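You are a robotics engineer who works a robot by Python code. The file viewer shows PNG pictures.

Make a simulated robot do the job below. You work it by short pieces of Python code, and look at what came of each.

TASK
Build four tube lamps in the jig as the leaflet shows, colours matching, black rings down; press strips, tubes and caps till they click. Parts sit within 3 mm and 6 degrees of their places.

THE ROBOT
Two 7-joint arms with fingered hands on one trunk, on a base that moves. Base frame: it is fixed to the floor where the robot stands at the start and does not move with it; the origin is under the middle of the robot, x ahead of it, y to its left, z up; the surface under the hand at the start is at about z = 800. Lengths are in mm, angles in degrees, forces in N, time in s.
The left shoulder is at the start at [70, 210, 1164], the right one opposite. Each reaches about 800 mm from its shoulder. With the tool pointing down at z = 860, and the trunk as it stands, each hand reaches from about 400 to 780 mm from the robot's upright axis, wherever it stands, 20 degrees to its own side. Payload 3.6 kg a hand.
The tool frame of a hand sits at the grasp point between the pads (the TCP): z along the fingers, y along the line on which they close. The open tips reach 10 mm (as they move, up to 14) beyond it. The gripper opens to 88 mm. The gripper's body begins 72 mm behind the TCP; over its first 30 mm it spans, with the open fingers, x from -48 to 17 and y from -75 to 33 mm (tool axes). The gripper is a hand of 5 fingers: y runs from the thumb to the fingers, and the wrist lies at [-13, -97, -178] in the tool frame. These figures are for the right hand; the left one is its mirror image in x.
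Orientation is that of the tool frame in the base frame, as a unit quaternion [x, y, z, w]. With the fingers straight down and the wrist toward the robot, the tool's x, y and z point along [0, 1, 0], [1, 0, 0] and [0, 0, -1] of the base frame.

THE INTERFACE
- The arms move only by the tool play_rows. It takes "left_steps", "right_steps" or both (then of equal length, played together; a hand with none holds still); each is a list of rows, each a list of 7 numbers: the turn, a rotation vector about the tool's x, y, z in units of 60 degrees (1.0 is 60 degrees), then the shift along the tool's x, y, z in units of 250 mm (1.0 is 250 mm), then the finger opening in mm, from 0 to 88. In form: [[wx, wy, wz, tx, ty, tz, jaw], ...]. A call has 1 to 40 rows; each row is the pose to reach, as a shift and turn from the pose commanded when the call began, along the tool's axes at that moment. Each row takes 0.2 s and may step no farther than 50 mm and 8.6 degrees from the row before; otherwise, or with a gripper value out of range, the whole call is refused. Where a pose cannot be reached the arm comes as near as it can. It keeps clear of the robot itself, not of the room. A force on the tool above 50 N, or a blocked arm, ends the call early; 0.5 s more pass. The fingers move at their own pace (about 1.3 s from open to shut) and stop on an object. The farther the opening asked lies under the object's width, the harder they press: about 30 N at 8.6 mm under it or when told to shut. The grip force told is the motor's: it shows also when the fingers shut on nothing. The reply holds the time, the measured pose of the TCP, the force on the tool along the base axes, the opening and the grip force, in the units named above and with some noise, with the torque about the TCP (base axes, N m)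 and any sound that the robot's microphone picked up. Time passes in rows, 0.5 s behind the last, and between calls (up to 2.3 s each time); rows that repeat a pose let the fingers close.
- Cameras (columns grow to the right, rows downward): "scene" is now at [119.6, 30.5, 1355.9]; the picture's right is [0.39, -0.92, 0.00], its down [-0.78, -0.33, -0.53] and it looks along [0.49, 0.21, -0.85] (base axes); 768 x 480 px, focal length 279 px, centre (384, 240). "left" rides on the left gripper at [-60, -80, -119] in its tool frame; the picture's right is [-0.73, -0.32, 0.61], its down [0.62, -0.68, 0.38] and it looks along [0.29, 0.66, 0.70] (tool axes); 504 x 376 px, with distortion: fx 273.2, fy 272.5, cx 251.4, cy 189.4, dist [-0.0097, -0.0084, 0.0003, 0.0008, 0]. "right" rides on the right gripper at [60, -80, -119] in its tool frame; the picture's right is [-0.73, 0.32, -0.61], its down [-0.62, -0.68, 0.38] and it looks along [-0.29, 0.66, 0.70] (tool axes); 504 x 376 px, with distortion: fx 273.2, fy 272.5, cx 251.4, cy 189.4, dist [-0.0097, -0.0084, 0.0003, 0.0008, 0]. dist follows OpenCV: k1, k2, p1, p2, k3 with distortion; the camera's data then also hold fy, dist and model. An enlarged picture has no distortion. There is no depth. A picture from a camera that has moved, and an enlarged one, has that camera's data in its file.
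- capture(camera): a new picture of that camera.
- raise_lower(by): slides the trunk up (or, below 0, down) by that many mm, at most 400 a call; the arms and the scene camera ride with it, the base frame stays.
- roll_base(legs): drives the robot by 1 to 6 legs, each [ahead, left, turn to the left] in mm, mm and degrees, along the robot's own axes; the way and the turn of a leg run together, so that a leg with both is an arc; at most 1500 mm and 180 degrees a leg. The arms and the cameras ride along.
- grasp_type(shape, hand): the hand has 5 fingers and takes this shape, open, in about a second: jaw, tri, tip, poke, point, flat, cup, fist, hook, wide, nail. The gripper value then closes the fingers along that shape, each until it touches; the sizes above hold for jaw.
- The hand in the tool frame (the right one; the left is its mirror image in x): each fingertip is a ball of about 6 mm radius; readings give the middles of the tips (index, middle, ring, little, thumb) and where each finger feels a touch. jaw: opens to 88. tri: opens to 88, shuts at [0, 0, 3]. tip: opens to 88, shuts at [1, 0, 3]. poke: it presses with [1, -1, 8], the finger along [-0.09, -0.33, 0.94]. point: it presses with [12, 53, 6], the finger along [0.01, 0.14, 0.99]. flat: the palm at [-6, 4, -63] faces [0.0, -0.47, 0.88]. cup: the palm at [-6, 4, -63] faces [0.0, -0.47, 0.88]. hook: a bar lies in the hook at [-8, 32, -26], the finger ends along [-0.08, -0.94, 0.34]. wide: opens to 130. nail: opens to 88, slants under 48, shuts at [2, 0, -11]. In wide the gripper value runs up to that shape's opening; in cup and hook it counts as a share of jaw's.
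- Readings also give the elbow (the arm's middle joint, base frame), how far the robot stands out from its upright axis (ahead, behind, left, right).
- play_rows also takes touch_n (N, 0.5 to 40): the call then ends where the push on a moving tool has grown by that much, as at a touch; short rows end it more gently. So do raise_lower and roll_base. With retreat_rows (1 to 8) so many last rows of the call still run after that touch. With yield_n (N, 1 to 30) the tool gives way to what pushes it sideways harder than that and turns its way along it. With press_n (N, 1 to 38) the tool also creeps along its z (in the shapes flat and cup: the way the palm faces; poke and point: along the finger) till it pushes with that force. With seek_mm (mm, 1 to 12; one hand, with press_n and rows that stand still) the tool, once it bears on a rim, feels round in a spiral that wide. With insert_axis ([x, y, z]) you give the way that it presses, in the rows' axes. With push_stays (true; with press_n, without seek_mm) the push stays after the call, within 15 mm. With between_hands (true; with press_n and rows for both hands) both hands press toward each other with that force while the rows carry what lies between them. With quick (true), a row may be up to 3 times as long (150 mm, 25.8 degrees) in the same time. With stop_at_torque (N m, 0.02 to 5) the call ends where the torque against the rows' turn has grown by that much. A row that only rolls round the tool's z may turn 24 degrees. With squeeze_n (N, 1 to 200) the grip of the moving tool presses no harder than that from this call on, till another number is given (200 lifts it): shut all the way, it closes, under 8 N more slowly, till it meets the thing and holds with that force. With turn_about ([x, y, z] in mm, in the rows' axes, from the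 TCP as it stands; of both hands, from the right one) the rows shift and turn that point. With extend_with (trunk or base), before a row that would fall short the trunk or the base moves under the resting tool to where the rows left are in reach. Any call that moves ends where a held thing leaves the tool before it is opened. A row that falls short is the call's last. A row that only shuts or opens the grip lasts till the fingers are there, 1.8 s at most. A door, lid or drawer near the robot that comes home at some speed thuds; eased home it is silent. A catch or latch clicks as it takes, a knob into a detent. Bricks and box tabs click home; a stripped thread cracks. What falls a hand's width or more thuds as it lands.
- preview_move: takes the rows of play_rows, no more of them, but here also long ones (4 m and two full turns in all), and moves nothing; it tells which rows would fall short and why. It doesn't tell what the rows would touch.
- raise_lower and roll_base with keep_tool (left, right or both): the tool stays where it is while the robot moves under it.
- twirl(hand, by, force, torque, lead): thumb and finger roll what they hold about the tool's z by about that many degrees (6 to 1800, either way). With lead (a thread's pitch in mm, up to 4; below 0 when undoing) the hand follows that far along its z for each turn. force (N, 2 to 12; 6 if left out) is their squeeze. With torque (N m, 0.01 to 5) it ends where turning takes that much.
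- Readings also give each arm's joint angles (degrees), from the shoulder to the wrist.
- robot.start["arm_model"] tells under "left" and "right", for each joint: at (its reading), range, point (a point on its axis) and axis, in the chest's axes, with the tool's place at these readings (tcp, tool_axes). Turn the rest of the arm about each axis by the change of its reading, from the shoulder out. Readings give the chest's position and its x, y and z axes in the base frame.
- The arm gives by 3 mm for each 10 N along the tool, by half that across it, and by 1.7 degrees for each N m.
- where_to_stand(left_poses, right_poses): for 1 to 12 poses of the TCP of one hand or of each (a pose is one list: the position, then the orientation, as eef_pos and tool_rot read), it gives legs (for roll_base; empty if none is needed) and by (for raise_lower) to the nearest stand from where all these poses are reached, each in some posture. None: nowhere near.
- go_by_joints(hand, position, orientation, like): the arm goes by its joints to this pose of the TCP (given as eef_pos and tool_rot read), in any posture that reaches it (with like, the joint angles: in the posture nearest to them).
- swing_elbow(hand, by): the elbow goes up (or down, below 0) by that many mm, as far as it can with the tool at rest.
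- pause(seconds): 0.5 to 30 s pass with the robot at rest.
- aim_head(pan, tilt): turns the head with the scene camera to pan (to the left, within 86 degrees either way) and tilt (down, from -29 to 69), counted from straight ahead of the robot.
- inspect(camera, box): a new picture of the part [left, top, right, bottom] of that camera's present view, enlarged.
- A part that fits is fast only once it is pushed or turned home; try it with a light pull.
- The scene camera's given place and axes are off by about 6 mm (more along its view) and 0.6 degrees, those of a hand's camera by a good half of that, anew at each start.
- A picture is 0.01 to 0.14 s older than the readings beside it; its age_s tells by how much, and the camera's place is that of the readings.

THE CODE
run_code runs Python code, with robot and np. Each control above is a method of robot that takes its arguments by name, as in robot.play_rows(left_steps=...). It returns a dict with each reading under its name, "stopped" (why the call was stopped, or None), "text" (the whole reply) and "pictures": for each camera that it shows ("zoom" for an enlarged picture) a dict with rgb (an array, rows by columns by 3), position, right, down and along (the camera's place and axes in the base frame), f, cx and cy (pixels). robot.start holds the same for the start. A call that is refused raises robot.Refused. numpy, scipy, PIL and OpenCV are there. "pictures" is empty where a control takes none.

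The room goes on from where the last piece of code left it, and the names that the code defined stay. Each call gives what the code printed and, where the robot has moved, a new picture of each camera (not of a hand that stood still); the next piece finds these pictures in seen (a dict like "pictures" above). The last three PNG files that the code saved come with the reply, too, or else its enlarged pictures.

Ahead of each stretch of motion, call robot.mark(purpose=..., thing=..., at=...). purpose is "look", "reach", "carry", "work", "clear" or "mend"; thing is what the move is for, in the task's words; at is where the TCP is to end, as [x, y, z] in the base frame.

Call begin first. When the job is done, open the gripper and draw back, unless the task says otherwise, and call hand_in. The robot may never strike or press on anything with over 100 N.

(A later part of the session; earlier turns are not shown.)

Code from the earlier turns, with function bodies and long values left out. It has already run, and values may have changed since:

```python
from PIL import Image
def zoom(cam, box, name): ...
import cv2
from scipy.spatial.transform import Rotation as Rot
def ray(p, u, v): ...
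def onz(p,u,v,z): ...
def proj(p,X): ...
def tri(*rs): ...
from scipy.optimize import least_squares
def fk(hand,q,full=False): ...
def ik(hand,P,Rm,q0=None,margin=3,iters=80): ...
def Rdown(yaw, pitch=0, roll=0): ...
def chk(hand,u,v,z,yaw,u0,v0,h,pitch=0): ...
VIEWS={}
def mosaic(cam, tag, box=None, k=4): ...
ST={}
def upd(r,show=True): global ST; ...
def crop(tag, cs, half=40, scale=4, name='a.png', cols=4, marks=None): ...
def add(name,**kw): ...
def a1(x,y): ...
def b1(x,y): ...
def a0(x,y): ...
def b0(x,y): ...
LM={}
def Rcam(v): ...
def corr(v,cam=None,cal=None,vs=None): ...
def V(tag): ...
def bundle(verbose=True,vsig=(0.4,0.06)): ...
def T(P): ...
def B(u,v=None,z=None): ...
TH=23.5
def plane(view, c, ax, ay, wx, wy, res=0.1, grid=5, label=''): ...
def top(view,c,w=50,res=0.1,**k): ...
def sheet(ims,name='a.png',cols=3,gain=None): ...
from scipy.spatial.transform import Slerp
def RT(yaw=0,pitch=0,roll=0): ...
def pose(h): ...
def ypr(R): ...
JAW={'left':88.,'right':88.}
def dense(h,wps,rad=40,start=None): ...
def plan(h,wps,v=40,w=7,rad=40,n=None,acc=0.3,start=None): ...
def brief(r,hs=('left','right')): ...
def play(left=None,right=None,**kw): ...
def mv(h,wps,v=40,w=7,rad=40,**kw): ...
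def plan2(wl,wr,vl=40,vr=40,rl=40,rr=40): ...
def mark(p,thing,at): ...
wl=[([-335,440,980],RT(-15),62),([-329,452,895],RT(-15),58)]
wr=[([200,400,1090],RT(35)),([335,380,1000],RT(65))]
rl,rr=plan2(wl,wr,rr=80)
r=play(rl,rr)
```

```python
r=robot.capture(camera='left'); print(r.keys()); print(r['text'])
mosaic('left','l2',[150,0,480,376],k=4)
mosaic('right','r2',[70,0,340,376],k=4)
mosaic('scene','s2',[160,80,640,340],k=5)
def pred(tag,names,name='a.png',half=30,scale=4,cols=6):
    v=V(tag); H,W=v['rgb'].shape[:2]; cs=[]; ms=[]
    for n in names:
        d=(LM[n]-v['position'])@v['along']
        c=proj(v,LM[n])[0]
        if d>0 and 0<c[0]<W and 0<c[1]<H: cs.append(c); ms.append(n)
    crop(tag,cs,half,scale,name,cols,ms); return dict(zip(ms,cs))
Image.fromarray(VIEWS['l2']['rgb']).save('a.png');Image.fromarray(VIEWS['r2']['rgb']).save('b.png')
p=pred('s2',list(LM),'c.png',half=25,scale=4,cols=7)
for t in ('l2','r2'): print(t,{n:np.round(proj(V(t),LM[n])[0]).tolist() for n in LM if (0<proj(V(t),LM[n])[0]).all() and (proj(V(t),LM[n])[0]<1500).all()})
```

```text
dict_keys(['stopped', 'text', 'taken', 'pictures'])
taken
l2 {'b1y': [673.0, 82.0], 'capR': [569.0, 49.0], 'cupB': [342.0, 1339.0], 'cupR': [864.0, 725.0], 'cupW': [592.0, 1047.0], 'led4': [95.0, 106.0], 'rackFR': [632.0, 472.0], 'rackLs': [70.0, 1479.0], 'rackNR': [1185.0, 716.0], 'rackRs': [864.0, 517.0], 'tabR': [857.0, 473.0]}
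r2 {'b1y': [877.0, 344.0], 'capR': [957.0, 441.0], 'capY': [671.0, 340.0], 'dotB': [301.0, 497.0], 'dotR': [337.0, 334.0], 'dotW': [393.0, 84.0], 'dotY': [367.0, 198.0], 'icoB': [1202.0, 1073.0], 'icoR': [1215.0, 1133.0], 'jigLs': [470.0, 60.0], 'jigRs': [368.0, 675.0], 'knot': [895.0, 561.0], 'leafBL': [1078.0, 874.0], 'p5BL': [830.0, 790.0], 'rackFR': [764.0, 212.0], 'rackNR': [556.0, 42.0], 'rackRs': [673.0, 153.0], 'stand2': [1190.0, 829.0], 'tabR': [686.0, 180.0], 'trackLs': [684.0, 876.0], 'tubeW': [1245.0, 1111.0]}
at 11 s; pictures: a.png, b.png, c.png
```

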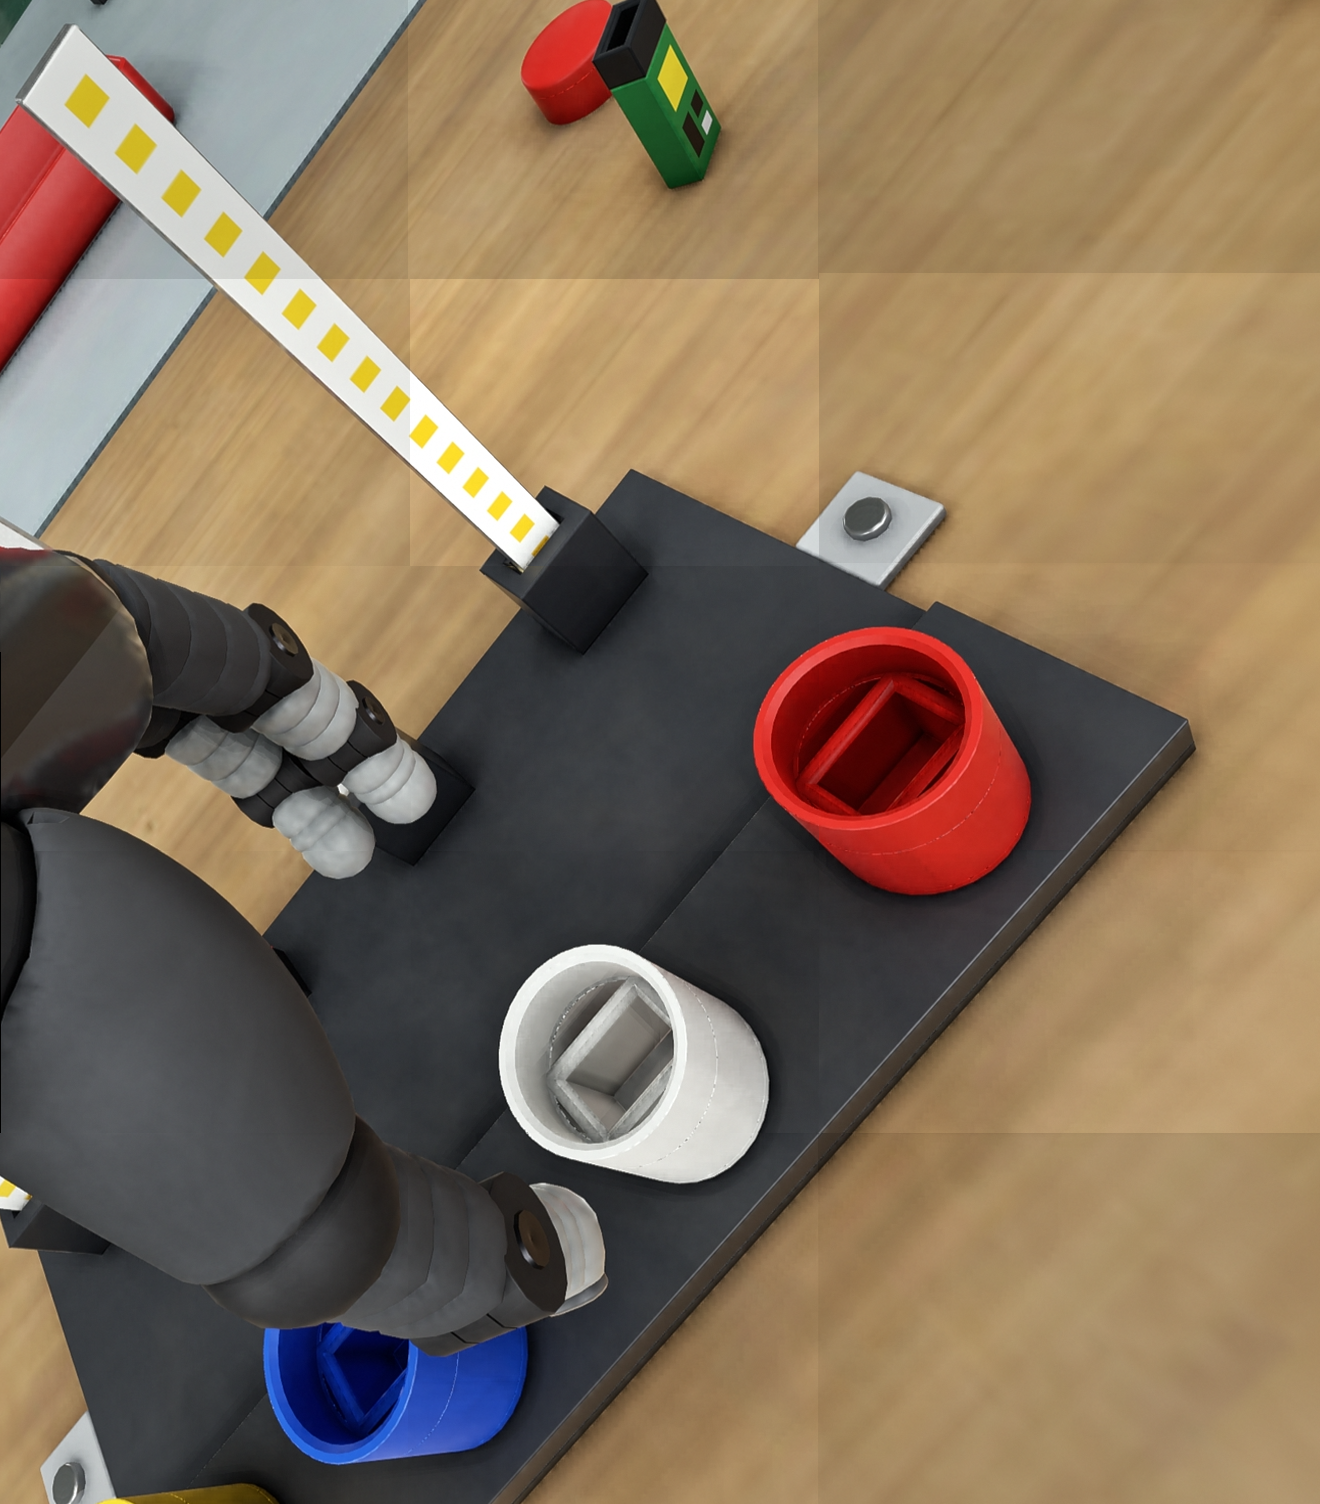

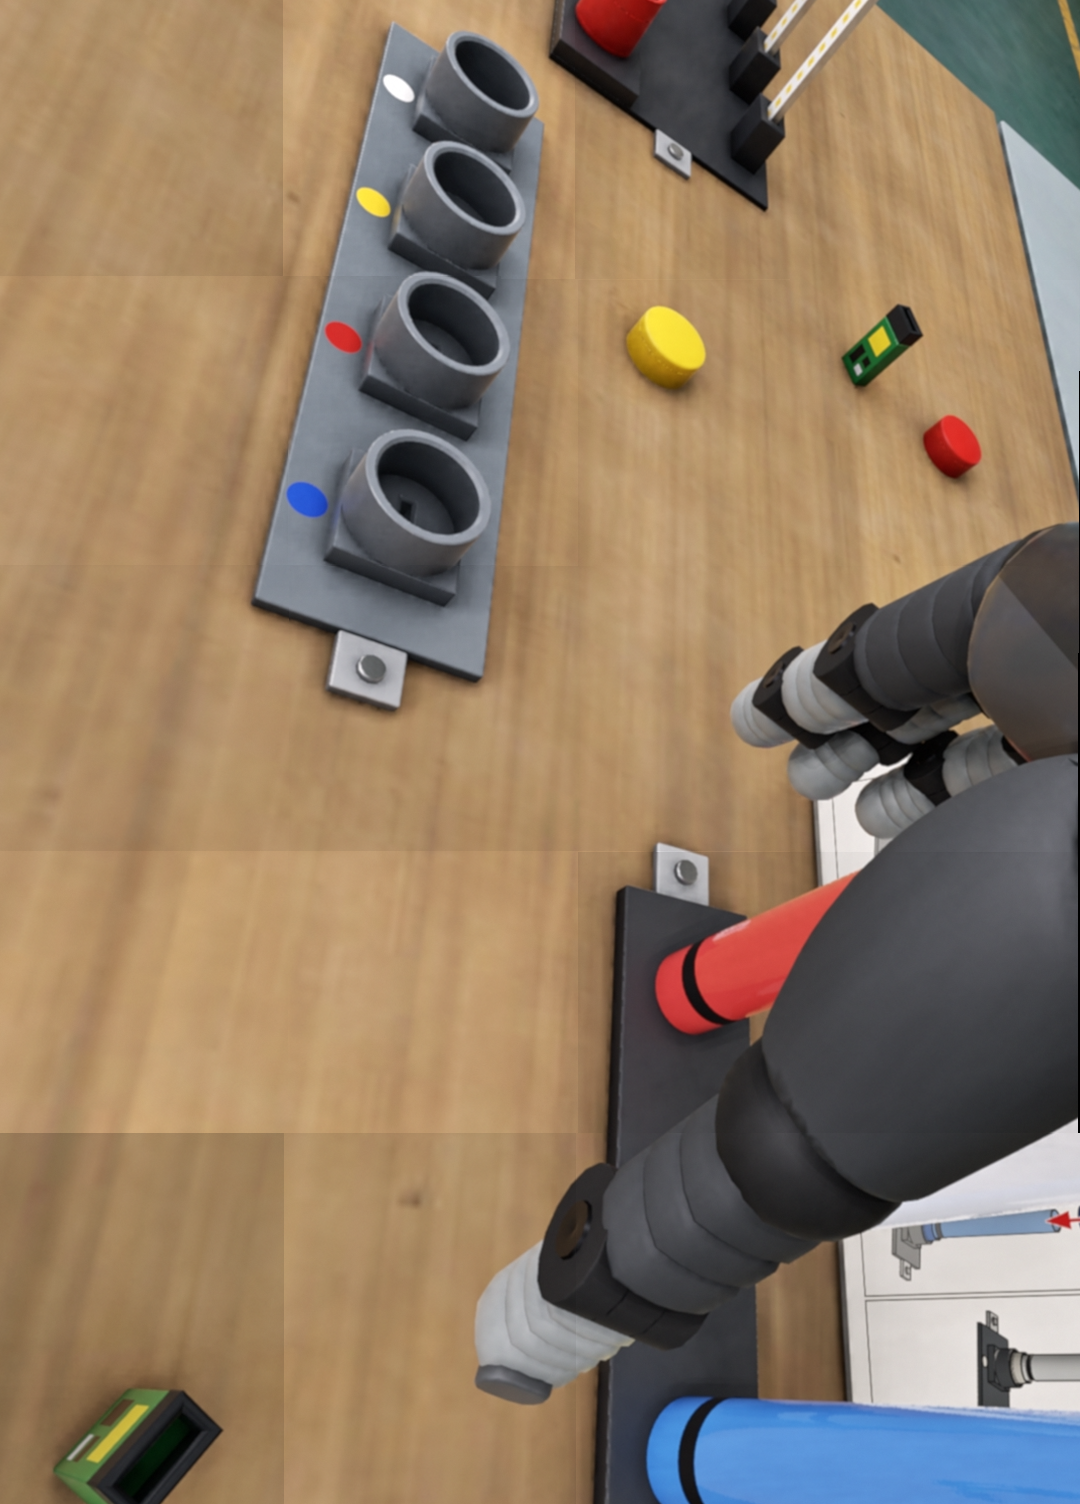

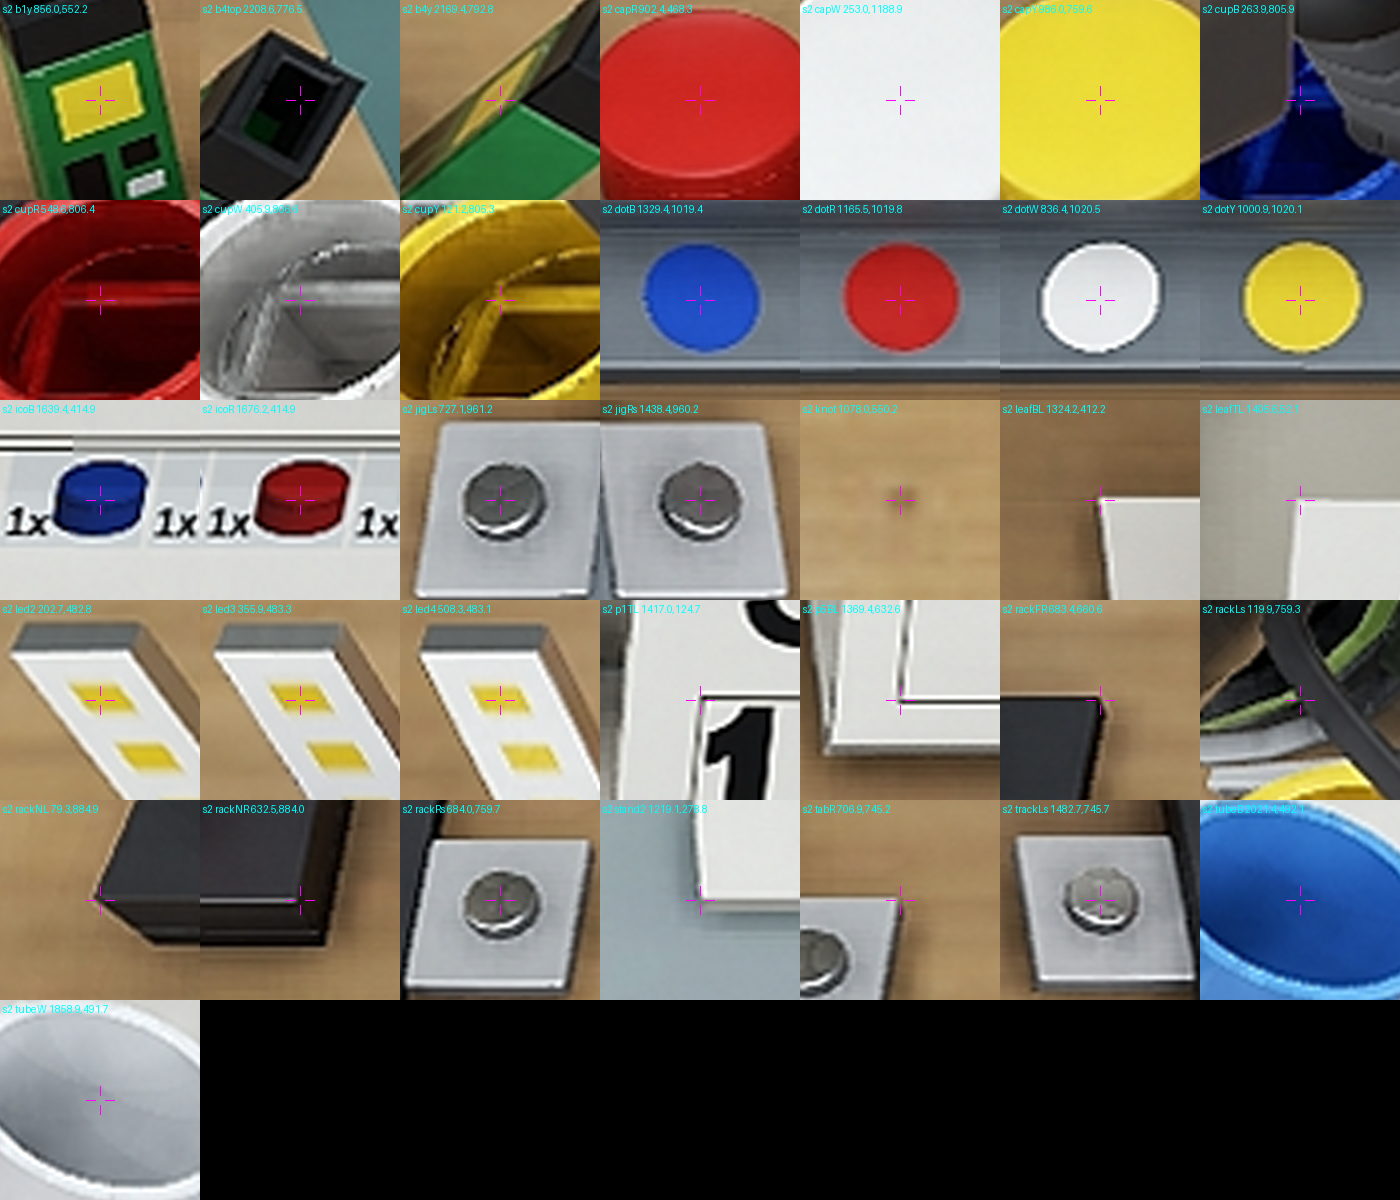

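```python
add('b1y',l2=(672,78),r2=(879,342)); add('cupR',l2=(866,729)); add('cupW',l2=(594,1050)); add('led4',l2=(87,101))
add('rackFR',l2=(631,469),r2=(766,208)); add('rackLs',l2=(67,1482)); add('rackNR',l2=(1188,718)); add('rackRs',l2=(867,517),r2=(675,151)); add('tabR',l2=(858,471),r2=(690,176))
add('capY',r2=(673,339)); add('dotB',r2=(307,499)); add('dotR',r2=(343,336)); add('dotY',r2=(373,202)); add('dotW',r2=(398,87)); add('jigRs',r2=(372,667)); add('trackLs',r2=(686,871)); add('knot',r2=(896,558))
for n,d in dict(b1y=(-.3,-.5),dotB=(.6,-.7),dotR=(.5,-.7),dotW=(.2,-.8),dotY=(.6,-.7),icoB=(0,-.5),icoR=(.3,-.5),jigLs=(.5,-.4),jigRs=(.4,-.4),knot=(.3,-.3),leafBL=(-.3,-.4),leafTL=(-.5,0),led2=(.3,-.5),led3=(0,-.5),led4=(0,-.5),p1TL=(0,-.8),p5BL=(.3,.3),rackFR=(0,-.5),rackNR=(-.3,0),rackRs=(.3,0),stand2=(0,0),tabR=(0,-.3),trackLs=(.3,-1)).items():
    add(n,s2=p[n]+d)
def fitcirc(view,c,r,sr=2.0,arc=(0,360),sign=0,chan=None,it=2,fixr=False,minr=None):
    # edge of a level circle round c (table coords): returns centre, radius, rms, share of inliers
    v=V(view) if isinstance(view,str) else view; c=np.array(c,float); im=v['rgb'].astype(np.float32)
    for _ in range(it):
        an=np.radians(np.concatenate([np.arange(a,b,3.) for a,b in (arc if np.ndim(arc)==2 else [arc])])); rs=np.arange(r-sr,r+sr,0.05)
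        U=c[0]+np.cos(an)[:,None]*rs; W=c[1]+np.sin(an)[:,None]*rs
        uv=proj(v,np.stack(B(U,W,np.full_like(U,c[2])),-1).reshape(-1,3)).reshape(*U.shape,2).astype(np.float32)
        s=cv2.GaussianBlur(cv2.remap(im,uv[...,0],uv[...,1],cv2.INTER_CUBIC),(15,1),3)
        g=np.gradient(s,axis=1); g=np.linalg.norm(g,axis=2) if sign==0 else sign*(g.sum(2) if chan is None else g@np.array(chan,np.float32))
        k=g[:,3:-3].argmax(1)+3; w=g[np.arange(len(an)),k]; ok=w>0.25*np.percentile(w,75)
        X=np.c_[U[np.arange(len(an)),k],W[np.arange(len(an)),k]][ok]
        f=lambda x: np.linalg.norm(X-x[:2],axis=1)-(r if fixr else x[2])
        o=least_squares(f,[c[0],c[1],r],loss='cauchy',f_scale=0.12); c[:2]=o.x[:2]
        if not fixr: r=o.x[2]
        sr=max(0.8,sr/2)
    e=np.abs(f(o.x)); return c,round(float(r),2),round(float(np.median(e)),2),round(float((e<0.25).sum()/len(an)),2)
sd=bundle()
for n in ('cupW','cupR','cupB','cupY','dotW','dotB','jigLs','jigRs','knot','led4'): print(n,T(LM[n]),sd[n])
for t in ('l2','l1','s2','s1'): print(t,fitcirc(t,T(LM['cupW']),18,arc=(30,180)),fitcirc(t,T(LM['cupW']),15,sr=1,arc=(180,360)))
for u in (-113.4,-33.4,46.6,126.6):
    rs=[]
    for t in ('s0','s1','s2','r2'):
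        o=fitcirc(t,[u,388.6,834],18.8,sr=1.8,sign=1); print(u,t,o); rs.append(ray(V(t),*proj(V(t),B(o[0]))[0]))
    X,e=tri(*rs); print('   ->',T(X),e)
```

```text
scene [-0.22, 4.45, 6.32, -0.1, 0.4, -0.51] sd [1.42, 1.6, 1.98, 0.09, 0.1, 0.1]
left [-0.05, -4.22, 1.24, -0.3, -0.08, -0.03] sd [1.5, 1.52, 1.76, 0.11, 0.11, 0.1]
right [-0.05, -0.74, -1.76, 0.16, 0.22, -0.43] sd [1.39, 1.1, 1.61, 0.09, 0.09, 0.1]
l0 rms 1.12 slack [0.24, 0.26, -0.47, -0.02, 0.05, -0.01] []
l1 rms 1.26 slack [-0.38, -0.14, 0.14, 0.03, -0.08, 0.0] [('rackNL', 4.4)]
l2 rms 0.76 slack [0.11, -0.2, 0.31, -0.02, 0.01, 0.0] []
r0 rms 0.61 slack [-0.03, -0.2, 0.15, 0.01, 0.03, 0.04] []
r1 rms 0.51 slack [0.01, 0.22, -0.11, -0.03, -0.02, -0.03] []
r2 rms 0.82 slack [0.02, -0.04, -0.06, 0.02, 0.0, -0.03] []
s0 rms 0.72 slack [0.01, 0.04, -0.14, 0.01, 0.0, -0.01] []
s1 rms 0.86 slack [0.02, -0.04, 0.05, 0.0, 0.0, -0.0] []
s2 rms 0.31 slack [-0.04, 0.05, 0.11, -0.01, -0.0, 0.01] []
cupW [-328.3  450.3  848.7] [1.3 1.3 2.2]
cupR [-258.6  450.7  848.7] [1.2 1.1 2.2]
cupB [-398.1  450.7  848.7] [1.5 1.4 2.2]
cupY [-468.   450.9  848.7] [1.6 1.6 2.2]
dotW [-114.   355.9  805.9] [1.1 1.  2.2]
dotB [126.  356.5 805.8] [0.8 0.8 2.2]
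jigLs [-171.2  387.1  806.1] [1.1 1.1 2.2]
jigRs [182.8 387.9 806.2] [0.8 0.7 2.2]
knot [ -0.5 663.  800.5] [0.9 0.8 2.2]
led4 [-259.1  553.5  966.7] [1.3 1.1 2.1]
l2 (array([-328.8,  451.5,  848.7]), 17.96, 0.02, 1.0) (array([-328.5,  450.9,  848.7]), 15.14, 0.01, 0.98)
l1 (array([-328.5,  451.2,  848.7]), 18.01, 0.01, 1.0) (array([-328.6,  450.7,  848.7]), 15.13, 0.05, 0.93)
s2 (array([-328.5,  451.3,  848.7]), 17.87, 0.05, 0.98) (array([-327.9,  450.4,  848.7]), 15.11, 0.09, 0.9)
s1 (array([-328.6,  451. ,  848.7]), 17.97, 0.08, 0.96) (array([-327.9,  450.2,  848.7]), 15.12, 0.05, 0.87)
-113.4 s0 (array([-114.8,  388.1,  834. ]), 18.41, 0.04, 0.89)
-113.4 s1 (array([-114.8,  388.2,  834. ]), 18.43, 0.06, 0.83)
-113.4 s2 (array([-114.6,  388.1,  834. ]), 18.39, 0.06, 0.83)
-113.4 r2 (array([-118.3,  387.9,  834. ]), 18.19, 0.07, 0.9)
   -> [-114.2  387.   836.2] [0.1, 0.1, 0.1, 0.2]
-33.4 s0 (array([-34.5, 388.3, 834. ]), 18.44, 0.05, 0.9)
-33.4 s1 (array([-34.5, 388.5, 834. ]), 18.46, 0.06, 0.85)
-33.4 s2 (array([-34.4, 388.3, 834. ]), 18.37, 0.06, 0.91)
-33.4 r2 (array([-37.7, 388. , 834. ]), 18.25, 0.06, 0.96)
   -> [-34.3 387.2 836.3] [0.1, 0.1, 0.1, 0.1]
46.6 s0 (array([ 45.9, 388.5, 834. ]), 18.46, 0.05, 0.89)
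46.6 s1 (array([ 45.8, 388.7, 834. ]), 18.45, 0.05, 0.86)
46.6 s2 (array([ 45.9, 388.5, 834. ]), 18.39, 0.05, 0.92)
46.6 r2 (array([ 43.2, 388.1, 834. ]), 18.28, 0.05, 0.97)
   -> [ 45.8 387.4 836.2] [0.0, 0.1, 0.0, 0.0]
126.6 s0 (array([126.3, 388.7, 834. ]), 18.48, 0.04, 0.88)
126.6 s1 (array([126.3, 388.9, 834. ]), 18.48, 0.05, 0.9)
126.6 s2 (array([126.3, 388.6, 834. ]), 18.41, 0.06, 0.83)
126.6 r2 (array([123.8, 388.2, 834. ]), 18.34, 0.05, 1.0)
   -> [125.8 387.6 836.2] [0.0, 0.1, 0.0, 0.1]
at 11 s; pictures: none, as the robot has not moved
```

```python
CT={}
for h in ('left','right'):
    p=robot.start['pictures'][h]; P=np.array(robot.start[h+'_eef_pos']); R=Rot.from_quat(robot.start[h+'_tool_rot']).as_matrix()
    CT[h]=(R.T@(p['position']-P),R.T@Rcam(p)); print(h,np.round(CT[h][0],2).tolist(),np.round(CT[h][1].T,4).tolist())
def campose(h,p=None):
    p=p or robot.capture(camera=h)['pictures'][h]
    R=Rcam(p)@CT[h][1].T; return np.array(p['position'])-R@CT[h][0],R
for h in ('left','right'):
    for p in (seen[h],None):
        P,R=campose(h,p); print(h,np.round(T(P),2).tolist(),np.round(ypr(R),2).tolist())
    print('  reading',T(pose(h)[0]))
```

```text
left [-59.44, -78.0, -119.13] [[-0.7248, -0.3228, 0.6086], [0.624, -0.6819, 0.3816], [0.2918, 0.6564, 0.6957]]
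right [58.35, -80.28, -117.87] [[-0.7265, 0.3255, -0.6052], [-0.6243, -0.6807, 0.3834], [-0.2872, 0.6563, 0.6977]]
left [-328.32, 447.7, 895.99] [-15.07, -0.02, -0.15]
left [-328.32, 447.7, 895.99] [-15.07, -0.02, -0.15]
  reading [-328.5  449.   897.4]
right [335.61, 380.62, 999.15] [64.87, 0.25, 0.03]
right [335.61, 380.62, 999.15] [64.87, 0.25, 0.03]
  reading [334.4 379.3 998.8]
at 11 s; pictures: none, as the robot has not moved
```

```python
Rn={'left':np.array([[-0.7257,-0.3241,0.6069],[0.6241,-0.6813,0.3825],[0.2895,0.6564,0.6967]]).T}
U_,_,Vt_=np.linalg.svd(Rn['left']); Rn['left']=U_@Vt_
Rn['right']=np.diag([-1,1,1])@Rn['left']@np.diag([-1,1,1])
CT={'left':(np.array([-60,-80,-119.]),Rn['left']),'right':(np.array([60,-80,-119.]),Rn['right'])}
for t,h,P,q in (('l0','left',[378.9,423.4,1128.2],[0.707,0.707,-0.001,0.001]),('l1','left',[158.2,510.7,1127.5],[0.552,0.834,-0.001,0.001]),('l2','left',ST['left_eef_pos'],ST['left_tool_rot']),('r0','right',[547.1,77.3,1107.9],[0.708,0.707,-0.001,0.001]),('r1','right',[447.5,257.4,1107.4],[0.552,0.834,-0.001,0]),('r2','right',ST['right_eef_pos'],ST['right_tool_rot'])):
    Pc,Rc=campose(h,VIEWS[t]); print(t,'cam-reading',np.round(T(Pc-P),2).tolist(),np.round(ypr(Rc),2).tolist(),np.round(ypr(Rot.from_quat(q).as_matrix()),2).tolist())
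r=robot.preview_move(left_steps=[[0,0,0,0,0,0,58]]); print(r)
r=upd(robot.pause(seconds=0.5),False); brief(r); print(ST['left_fingertips'])
for h in ('left','right'):
    P,R=campose(h); print(h,np.round(T(P),2).tolist(),np.round(ypr(R),2).tolist())
    q=ST[h+'_joint angles']; p,R=fk(h,q); Rch=np.array(ST['chest axes']).T; print('  fk',T(np.array(ST['chest position'])+Rch@p),np.round(ypr(Rch@R),2).tolist())
```

```text
l0 cam-reading [-0.05, 2.2, 0.31] [-23.42, 0.03, -0.04] [-23.5, -0.0, -0.16]
l1 cam-reading [0.64, -0.53, 0.06] [-0.36, -0.13, -0.16] [-0.5, -0.03, -0.16]
l2 cam-reading [-0.2, 0.84, -1.11] [-15.0, 0.02, -0.03] [-15.06, -0.07, 0.09]
r0 cam-reading [1.08, -0.77, -1.31] [-23.5, -0.04, -0.04] [-23.58, 0.0, -0.16]
r1 cam-reading [1.86, 1.03, -1.59] [-0.61, -0.07, -0.1] [-0.5, -0.1, -0.06]
r2 cam-reading [2.02, 2.34, -0.96] [64.94, 0.21, 0.15] [65.01, 0.22, 0.35]
{'stopped': None, 'text': 'every row is in reach\nleft fingertips at the last pose, as now bent (base frame): [[318.0, 479.0, 893.0], [316.0, 493.0, 893.0], [273.0, 500.0, 944.0], [271.0, 510.0, 949.0], [247.0, 475.0, 895.0]]', 'every row is in reach': '', 'left fingertips at the last pose, as now bent (base frame)': [[318.0, 479.0, 893.0], [316.0, 493.0, 893.0], [273.0, 500.0, 944.0], [271.0, 510.0, 949.0], [247.0, 475.0, 895.0]], 'pictures': {}}
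left: uvz [-328.5  449.3  897.6] ypr [-15.15, -0.07, 0.09] F [ 0.2 -0.1 -0.1] M [0.02, 0.0, 0.01] open 57.6 grip 0.0 q [25.0, 73.0, -48.0, 106.0, 54.0, -39.0, 23.0] elbow [-482.6  104.1 1165. ]
right: uvz [334.4 379.4 998.7] ypr [65.01, 0.22, 0.35] F [-0.  -0.1 -0.5] M [-0.02, -0.04, 0.0] open 87.9 grip 0.0 q [107.0, 85.0, -122.0, 112.0, 115.0, -48.0, -53.0] elbow [ 529.3   85.3 1254.8]
t 11.2 stopped None chest [  14.6  -31.9 1254.3] {'left_mean force': [0.06, -0.09, -0.36], 'right_mean force': [-0.03, -0.13, 0.13]} 
[[-7.7, 35.5, 3.2], [7.0, 34.8, 2.8], [21.5, -6.4, -46.9], [31.1, -6.7, -51.2], [0.3, -36.0, 2.0]]
left [-328.75, 450.23, 896.49] [-15.01, 0.01, -0.03]
  fk [-327.7  447.9  897.2] [-15.08, 0.08, 0.17]
right [336.46, 381.74, 997.82] [64.93, 0.21, 0.17]
  fk [336.2 377.2 998.5] [64.96, 0.32, 0.1]
at 11 s; pictures: scene
```

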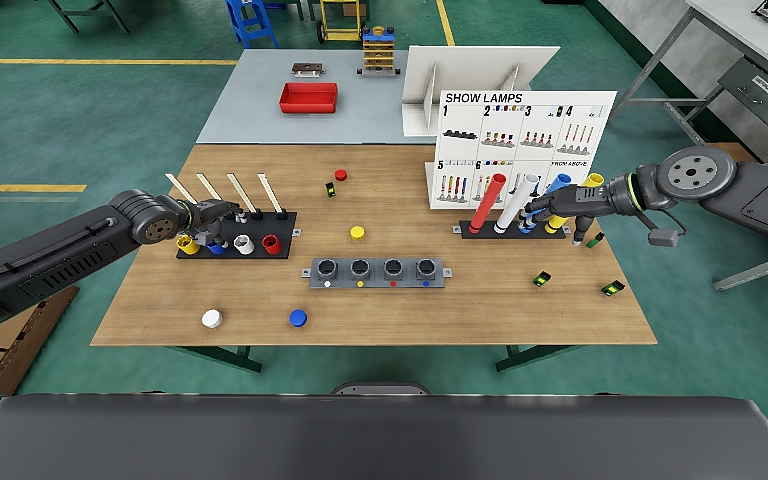

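```python
def pose(h): return campose(h)
def cmdpos(h):
    r=robot.preview_move(**{h+'_steps':[[0,0,0,0,0,0,JAW[h]]]})
    tb=np.array([v for k,v in r.items() if 'fingertips' in k][0]); R=campose(h)[1]
    return (tb-np.array(ST[h+'_fingertips'])@R.T).mean(0)
def grip(h,to,n,**kw):
    r=play(**{h:[[0,0,0,0,0,0,float(to)]]},squeeze_n=n,**kw); print('tips',ST[h+'_fingertips']); return r
mark('reach','white end cap',[-328.6,451.2,846.7])
mv('left',[([-328.6,451.2,846.7],RT(-15),50)],v=25)
r=grip('left',20,12); print(r['text'])
```

```text
left: uvz [-328.2  451.4  848.2] ypr [-15.01, -0.01, 0.02] F [-0.8  0.6 -0.3] M [0.01, -0.0, -0.02] open 49.7 grip 0.0 q [22.0, 68.0, -50.0, 100.0, 50.0, -35.0, 22.0] elbow [-468.7  107.5 1138.9]
t 12.7 stopped None chest [  14.6  -31.8 1254.3] {"left joints allow a turn about the tool's z of": [10.0, -60.0]} 
left: uvz [-328.3  451.5  848.3] ypr [-15.0, 0.01, 0.06] F [-0.1 -0.6  0.2] M [0.03, -0.0, 0.0] open 30.7 grip 7.8 q [22.0, 68.0, -50.0, 100.0, 50.0, -35.0, 22.0] elbow [-468.7  107.5 1138.9]
t 14.1 stopped None chest [  14.6  -31.8 1254.3] {'left_mean force': [0.0, 0.02, 0.14], 'left_touch': [[-4.6, 16.1, 3.3], [7.5, 16.0, 2.3], None, None, [-0.8, -17.0, 2.2]], 'right_mean force': [0.02, -0.01, 0.02], "left joints allow a turn about the tool's z of": [10.0, -60.0]} 
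tips [[-6.6, 19.0, 2.1], [6.2, 20.8, 4.0], [20.8, -6.3, -52.4], [30.0, -7.6, -57.3], [0.5, -21.9, 2.1]]
time: 14.1
left_eef_pos: [283.1, 480.5, 849.9]
left_tool_rot: [0.654, 0.757, 0.0, -0.001]
left_wrist_force: [-0.6, -0.2, 0.2]
left_mean force: [0.0, 0.02, 0.14]
left_wrist_torque: [0.01, -0.03, 0.0]
left_opening: 30.7
left_grip_force: 7.8
left_shape: tri
left_fingertips: [[-6.6, 19.0, 2.1], [6.2, 20.8, 4.0], [20.8, -6.3, -52.4], [30.0, -7.6, -57.3], [0.5, -21.9, 2.1]]
left_touch: [[-4.6, 16.1, 3.3], [7.5, 16.0, 2.3], -, -, [-0.8, -17.0, 2.2]]
left_joint angles: [22.5, 68.1, -49.5, 100.0, 49.9, -34.7, 22.5]
left_elbow: [-88.3, 472.7, 1138.9]
right_eef_pos: [481.4, -155.4, 999.1]
right_tool_rot: [0.013, 1.0, 0.002, -0.003]
right_wrist_force: [0.3, -0.3, -0.9]
right_mean force: [0.02, -0.01, 0.02]
right_wrist_torque: [0.01, 0.02, 0.0]
right_opening: 87.9
right_grip_force: 0.1
right_shape: jaw
right_fingertips: [[5.3, 50.0, 2.2], [-9.1, 49.8, 3.5], [-22.6, 50.6, -0.2], [-36.2, 48.2, -16.3], [0.1, -49.8, 1.0]]
right_joint angles: [106.6, 85.2, -122.1, 112.3, 115.3, -48.4, -53.0]
right_elbow: [289.3, -451.4, 1254.8]
left joints allow a turn about the tool's z of: [10.0, -60.0]
trunk travel left (down, up): [-790.0, 150.0]
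robot x, y, heading: [-27.2, -27.6, 23.1]
stands out: [536.0, 267.0, 558.0, 578.0]
chest position: [-23.3, -26.1, 1254.3]
chest axes: [[0.9203, 0.3912, -0.0019], [-0.3912, 0.9203, 0.0001], [0.0018, 0.0007, 1.0]]
head pan, tilt: [0.0, 58.0]
at 14 s; pictures: scene, left
```

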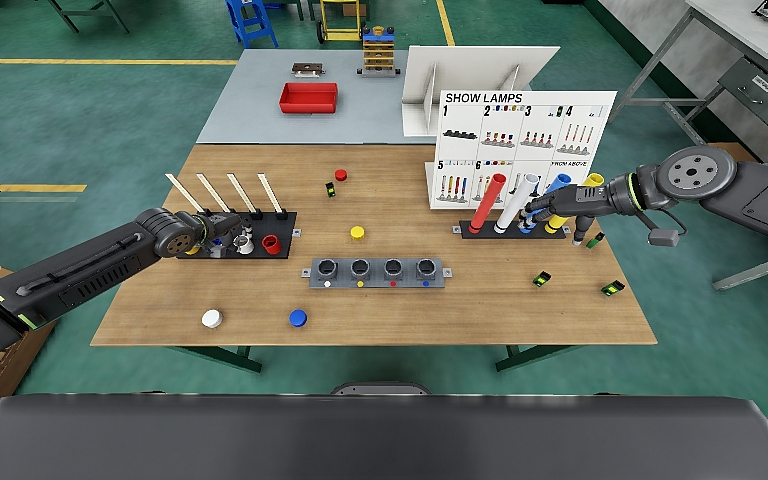

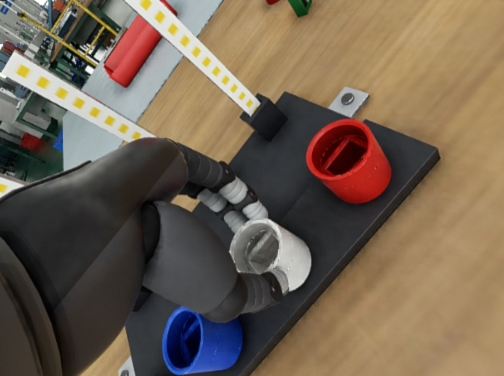

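```python
def shot(cam,c,half=42,tag=None,name=None):
    # enlarged, calibrated picture round the table point c
    W,H=(768,480) if cam=='scene' else (504,376)
    base=corr(dict(robot.capture(camera=cam)['pictures'][cam]),cam)
    u,v=proj(base,B(c))[0]; hw=half*W/H
    u=np.clip(u,hw,W-hw); v=np.clip(v,half,H-half)
    p=dict(robot.inspect(camera=cam,box=[int(round(u-hw)),int(round(v-half)),int(round(u+hw)),int(round(v+half))])['pictures']['zoom']); p['cam']=cam
    if tag: VIEWS[tag]=p
    if name: Image.fromarray(p['rgb']).save(name)
    return corr(p)
print(T(pose('left')[0]),T(cmdpos('left')))
a=shot('left',[-328.6,451.2,838],55); s=shot('scene',[-328.6,451.2,845],30)
print(fitcirc(a,[-328.6,451.2,848.7],15.13,sr=1.2,arc=(-100,30)),fitcirc(a,[-328.6,451.2,848.7],18,sr=1.2,arc=[(20,45),(130,200)]))
sheet([a['rgb'],s['rgb'],top(a,[-328.6,451.2,848.7],w=48),top(s,[-328.6,451.2,848.7],w=48)],cols=2)
```

```text
[-328.3  451.5  848.3] [-328.   452.   846.9]
(array([-329. ,  450.9,  848.7]), 14.66, 0.01, 0.89) (array([-328.6,  451.5,  848.7]), 17.0, 0.1, 0.48)
at 14 s; pictures: scene, a.png
```

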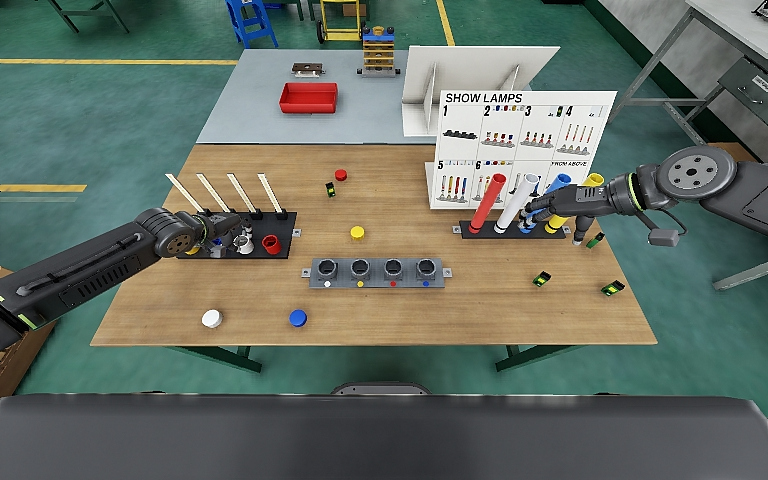

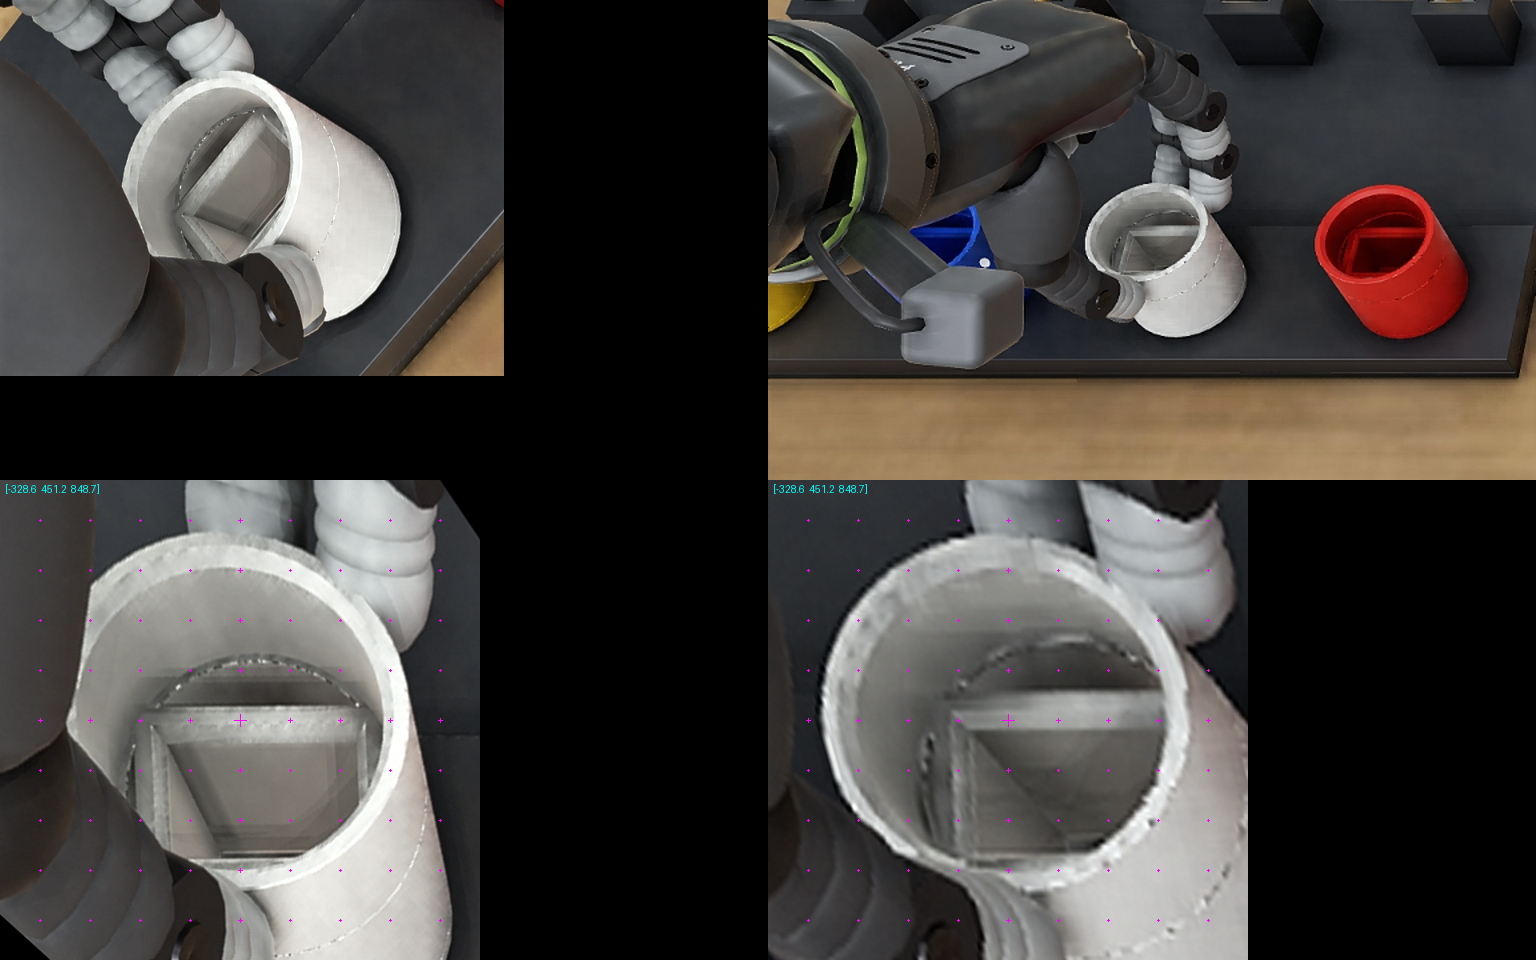

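```python
SOCK={'W':np.array([-114.2,387.0]),'Y':np.array([-34.3,387.2]),'R':np.array([45.8,387.4]),'B':np.array([125.8,387.6])}
CMDR={'left':RT(-15),'right':None}
def mvc(h,wps,v=40,w=7,rad=40,**kw):
    # as mv, but counted from the commanded pose
    return play(**{h:plan(h,wps,v,w,rad,start=(cmdpos(h),pose(h)[1]))},**kw)
mark('carry','white end cap',[*SOCK['W'],850])
c=T(cmdpos('left'))
mvc('left',[([c[0],c[1],912],RT(-15)),([*SOCK['W'],912],),([*SOCK['W'],880],)],v=[22,45,20],rad=[25,25])
print('cmd',T(cmdpos('left')))
a=shot('left',[*SOCK['W'],850],62,'l3'); s=shot('scene',[*SOCK['W'],850],30,'s3'); b=shot('right',[*SOCK['W'],850],40,'r3')
sheet([a['rgb'],s['rgb'],b['rgb']],cols=2)
```

```text
left: uvz [-113.8  385.6  880.8] ypr [-14.97, 0.15, 0.19] F [-0.1  0.3 -0.9] M [0.03, 0.02, -0.03] open 29.2 grip 8.1 q [23.0, 47.0, -56.0, 126.0, 16.0, -71.0, 52.0] elbow [-401.2  144.  1055.1]
t 17.1 stopped None chest [  16.2  -31.8 1254.5] {'left_touch': [[-4.5, 15.0, 4.0], [7.6, 16.4, 2.4], None, None, [-0.1, -17.2, 2.0]], "left joints allow a turn about the tool's z of": [230.0, -10.0]} 
cmd [-114.5  386.8  880.1]
at 17 s; pictures: scene, left, a.png
```

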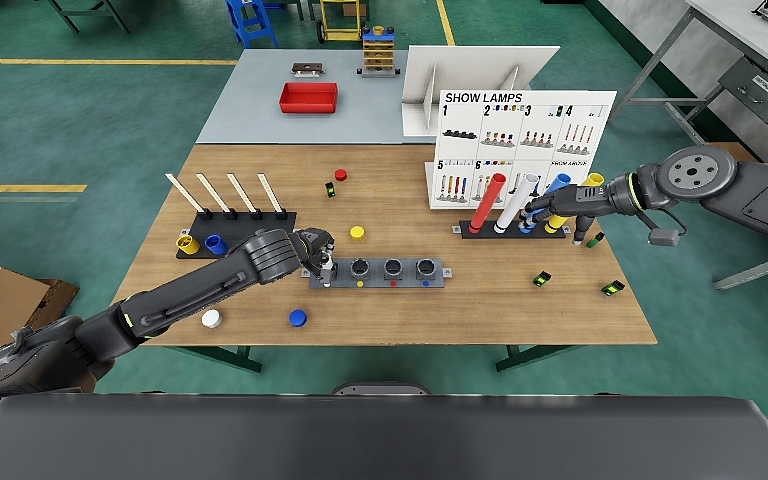

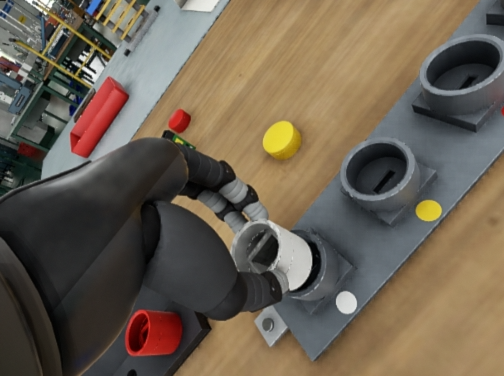

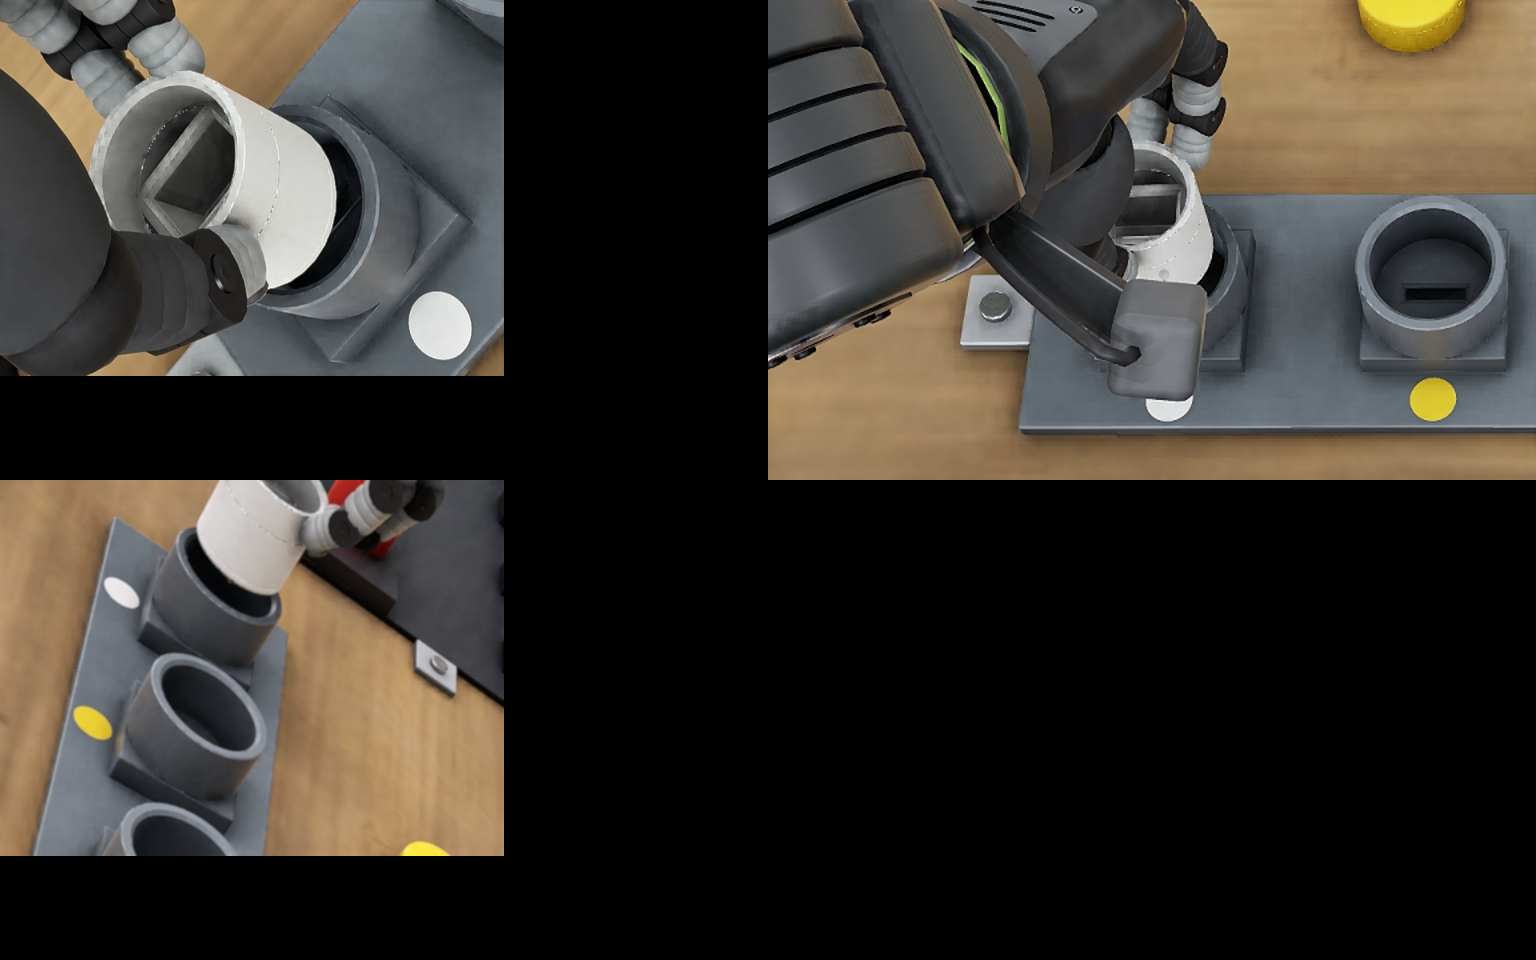

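```python
def circ(c,r,n=120,a=(0,360)):
    an=np.radians(np.linspace(*a,n)); return np.c_[c[0]+r*np.cos(an),c[1]+r*np.sin(an),np.full(n,c[2])]
def over(v,curves,k=2,dots=True):
    v=V(v) if isinstance(v,str) else v
    im=cv2.resize(v['rgb'],None,fx=k,fy=k,interpolation=cv2.INTER_CUBIC).copy()
    cols=[(255,0,255),(0,255,255),(0,255,0),(255,128,0)]
    for i,C in enumerate(curves):
        C=np.atleast_2d(C); uv=(proj(v,np.stack(B(C[:,0],C[:,1],C[:,2]),-1))+0.5)*k-0.5
        for p in uv:
            if np.abs(p).max()<1e4: cv2.circle(im,(int(round(p[0]*16)),int(round(p[1]*16))),16,cols[i%4],-1,cv2.LINE_AA,4)
    return im
P=T(pose('left')[0]); ct=P+[-0.3,-0.3,0.4]
cur=[circ(ct,18,60),circ(ct-[0,0,36],18,60),circ([*SOCK['W'],836.2],22.5,60),circ([*SOCK['W'],836.2],18.35,60)]
sheet([over(a,cur),over(b,cur)],cols=2); Image.fromarray(over(s,cur)).save('b.png')
print(ct)
print('sock',fitcirc(a,[*SOCK['W'],836.2],22.5,sr=1.2,arc=(-110,60)),fitcirc(a,[*SOCK['W'],836.2],19.4,sr=1.,arc=(-110,60)))
print('top',fitcirc(a,ct,15.13,sr=1.5,arc=(-70,30)),fitcirc(a,ct,18,sr=1.5,arc=[(110,170)],fixr=True))
print('foot',fitcirc(a,ct-[0,0,36],18,sr=1.5,arc=(-110,10),sign=-1,fixr=True),fitcirc(b,ct-[0,0,36],18,sr=2.5,arc=(-70,50),sign=-1,fixr=True))
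```

```text
[-114.1  385.3  881.2]
sock (array([-113.9,  386.9,  836.2]), 21.9, 0.1, 0.77) (array([-114.4,  387.6,  836.2]), 19.3, 0.06, 0.81)
top (array([-115.2,  384.9,  881.2]), 14.99, 0.01, 0.91) (array([-112.9,  386.8,  881.2]), 18.0, 0.29, 0.4)
foot (array([-116.1,  386.4,  845.2]), 18.0, 0.04, 0.57) (array([-117.7,  383.3,  845.2]), 18.0, 0.1, 0.75)
at 17 s; pictures: b.png
```

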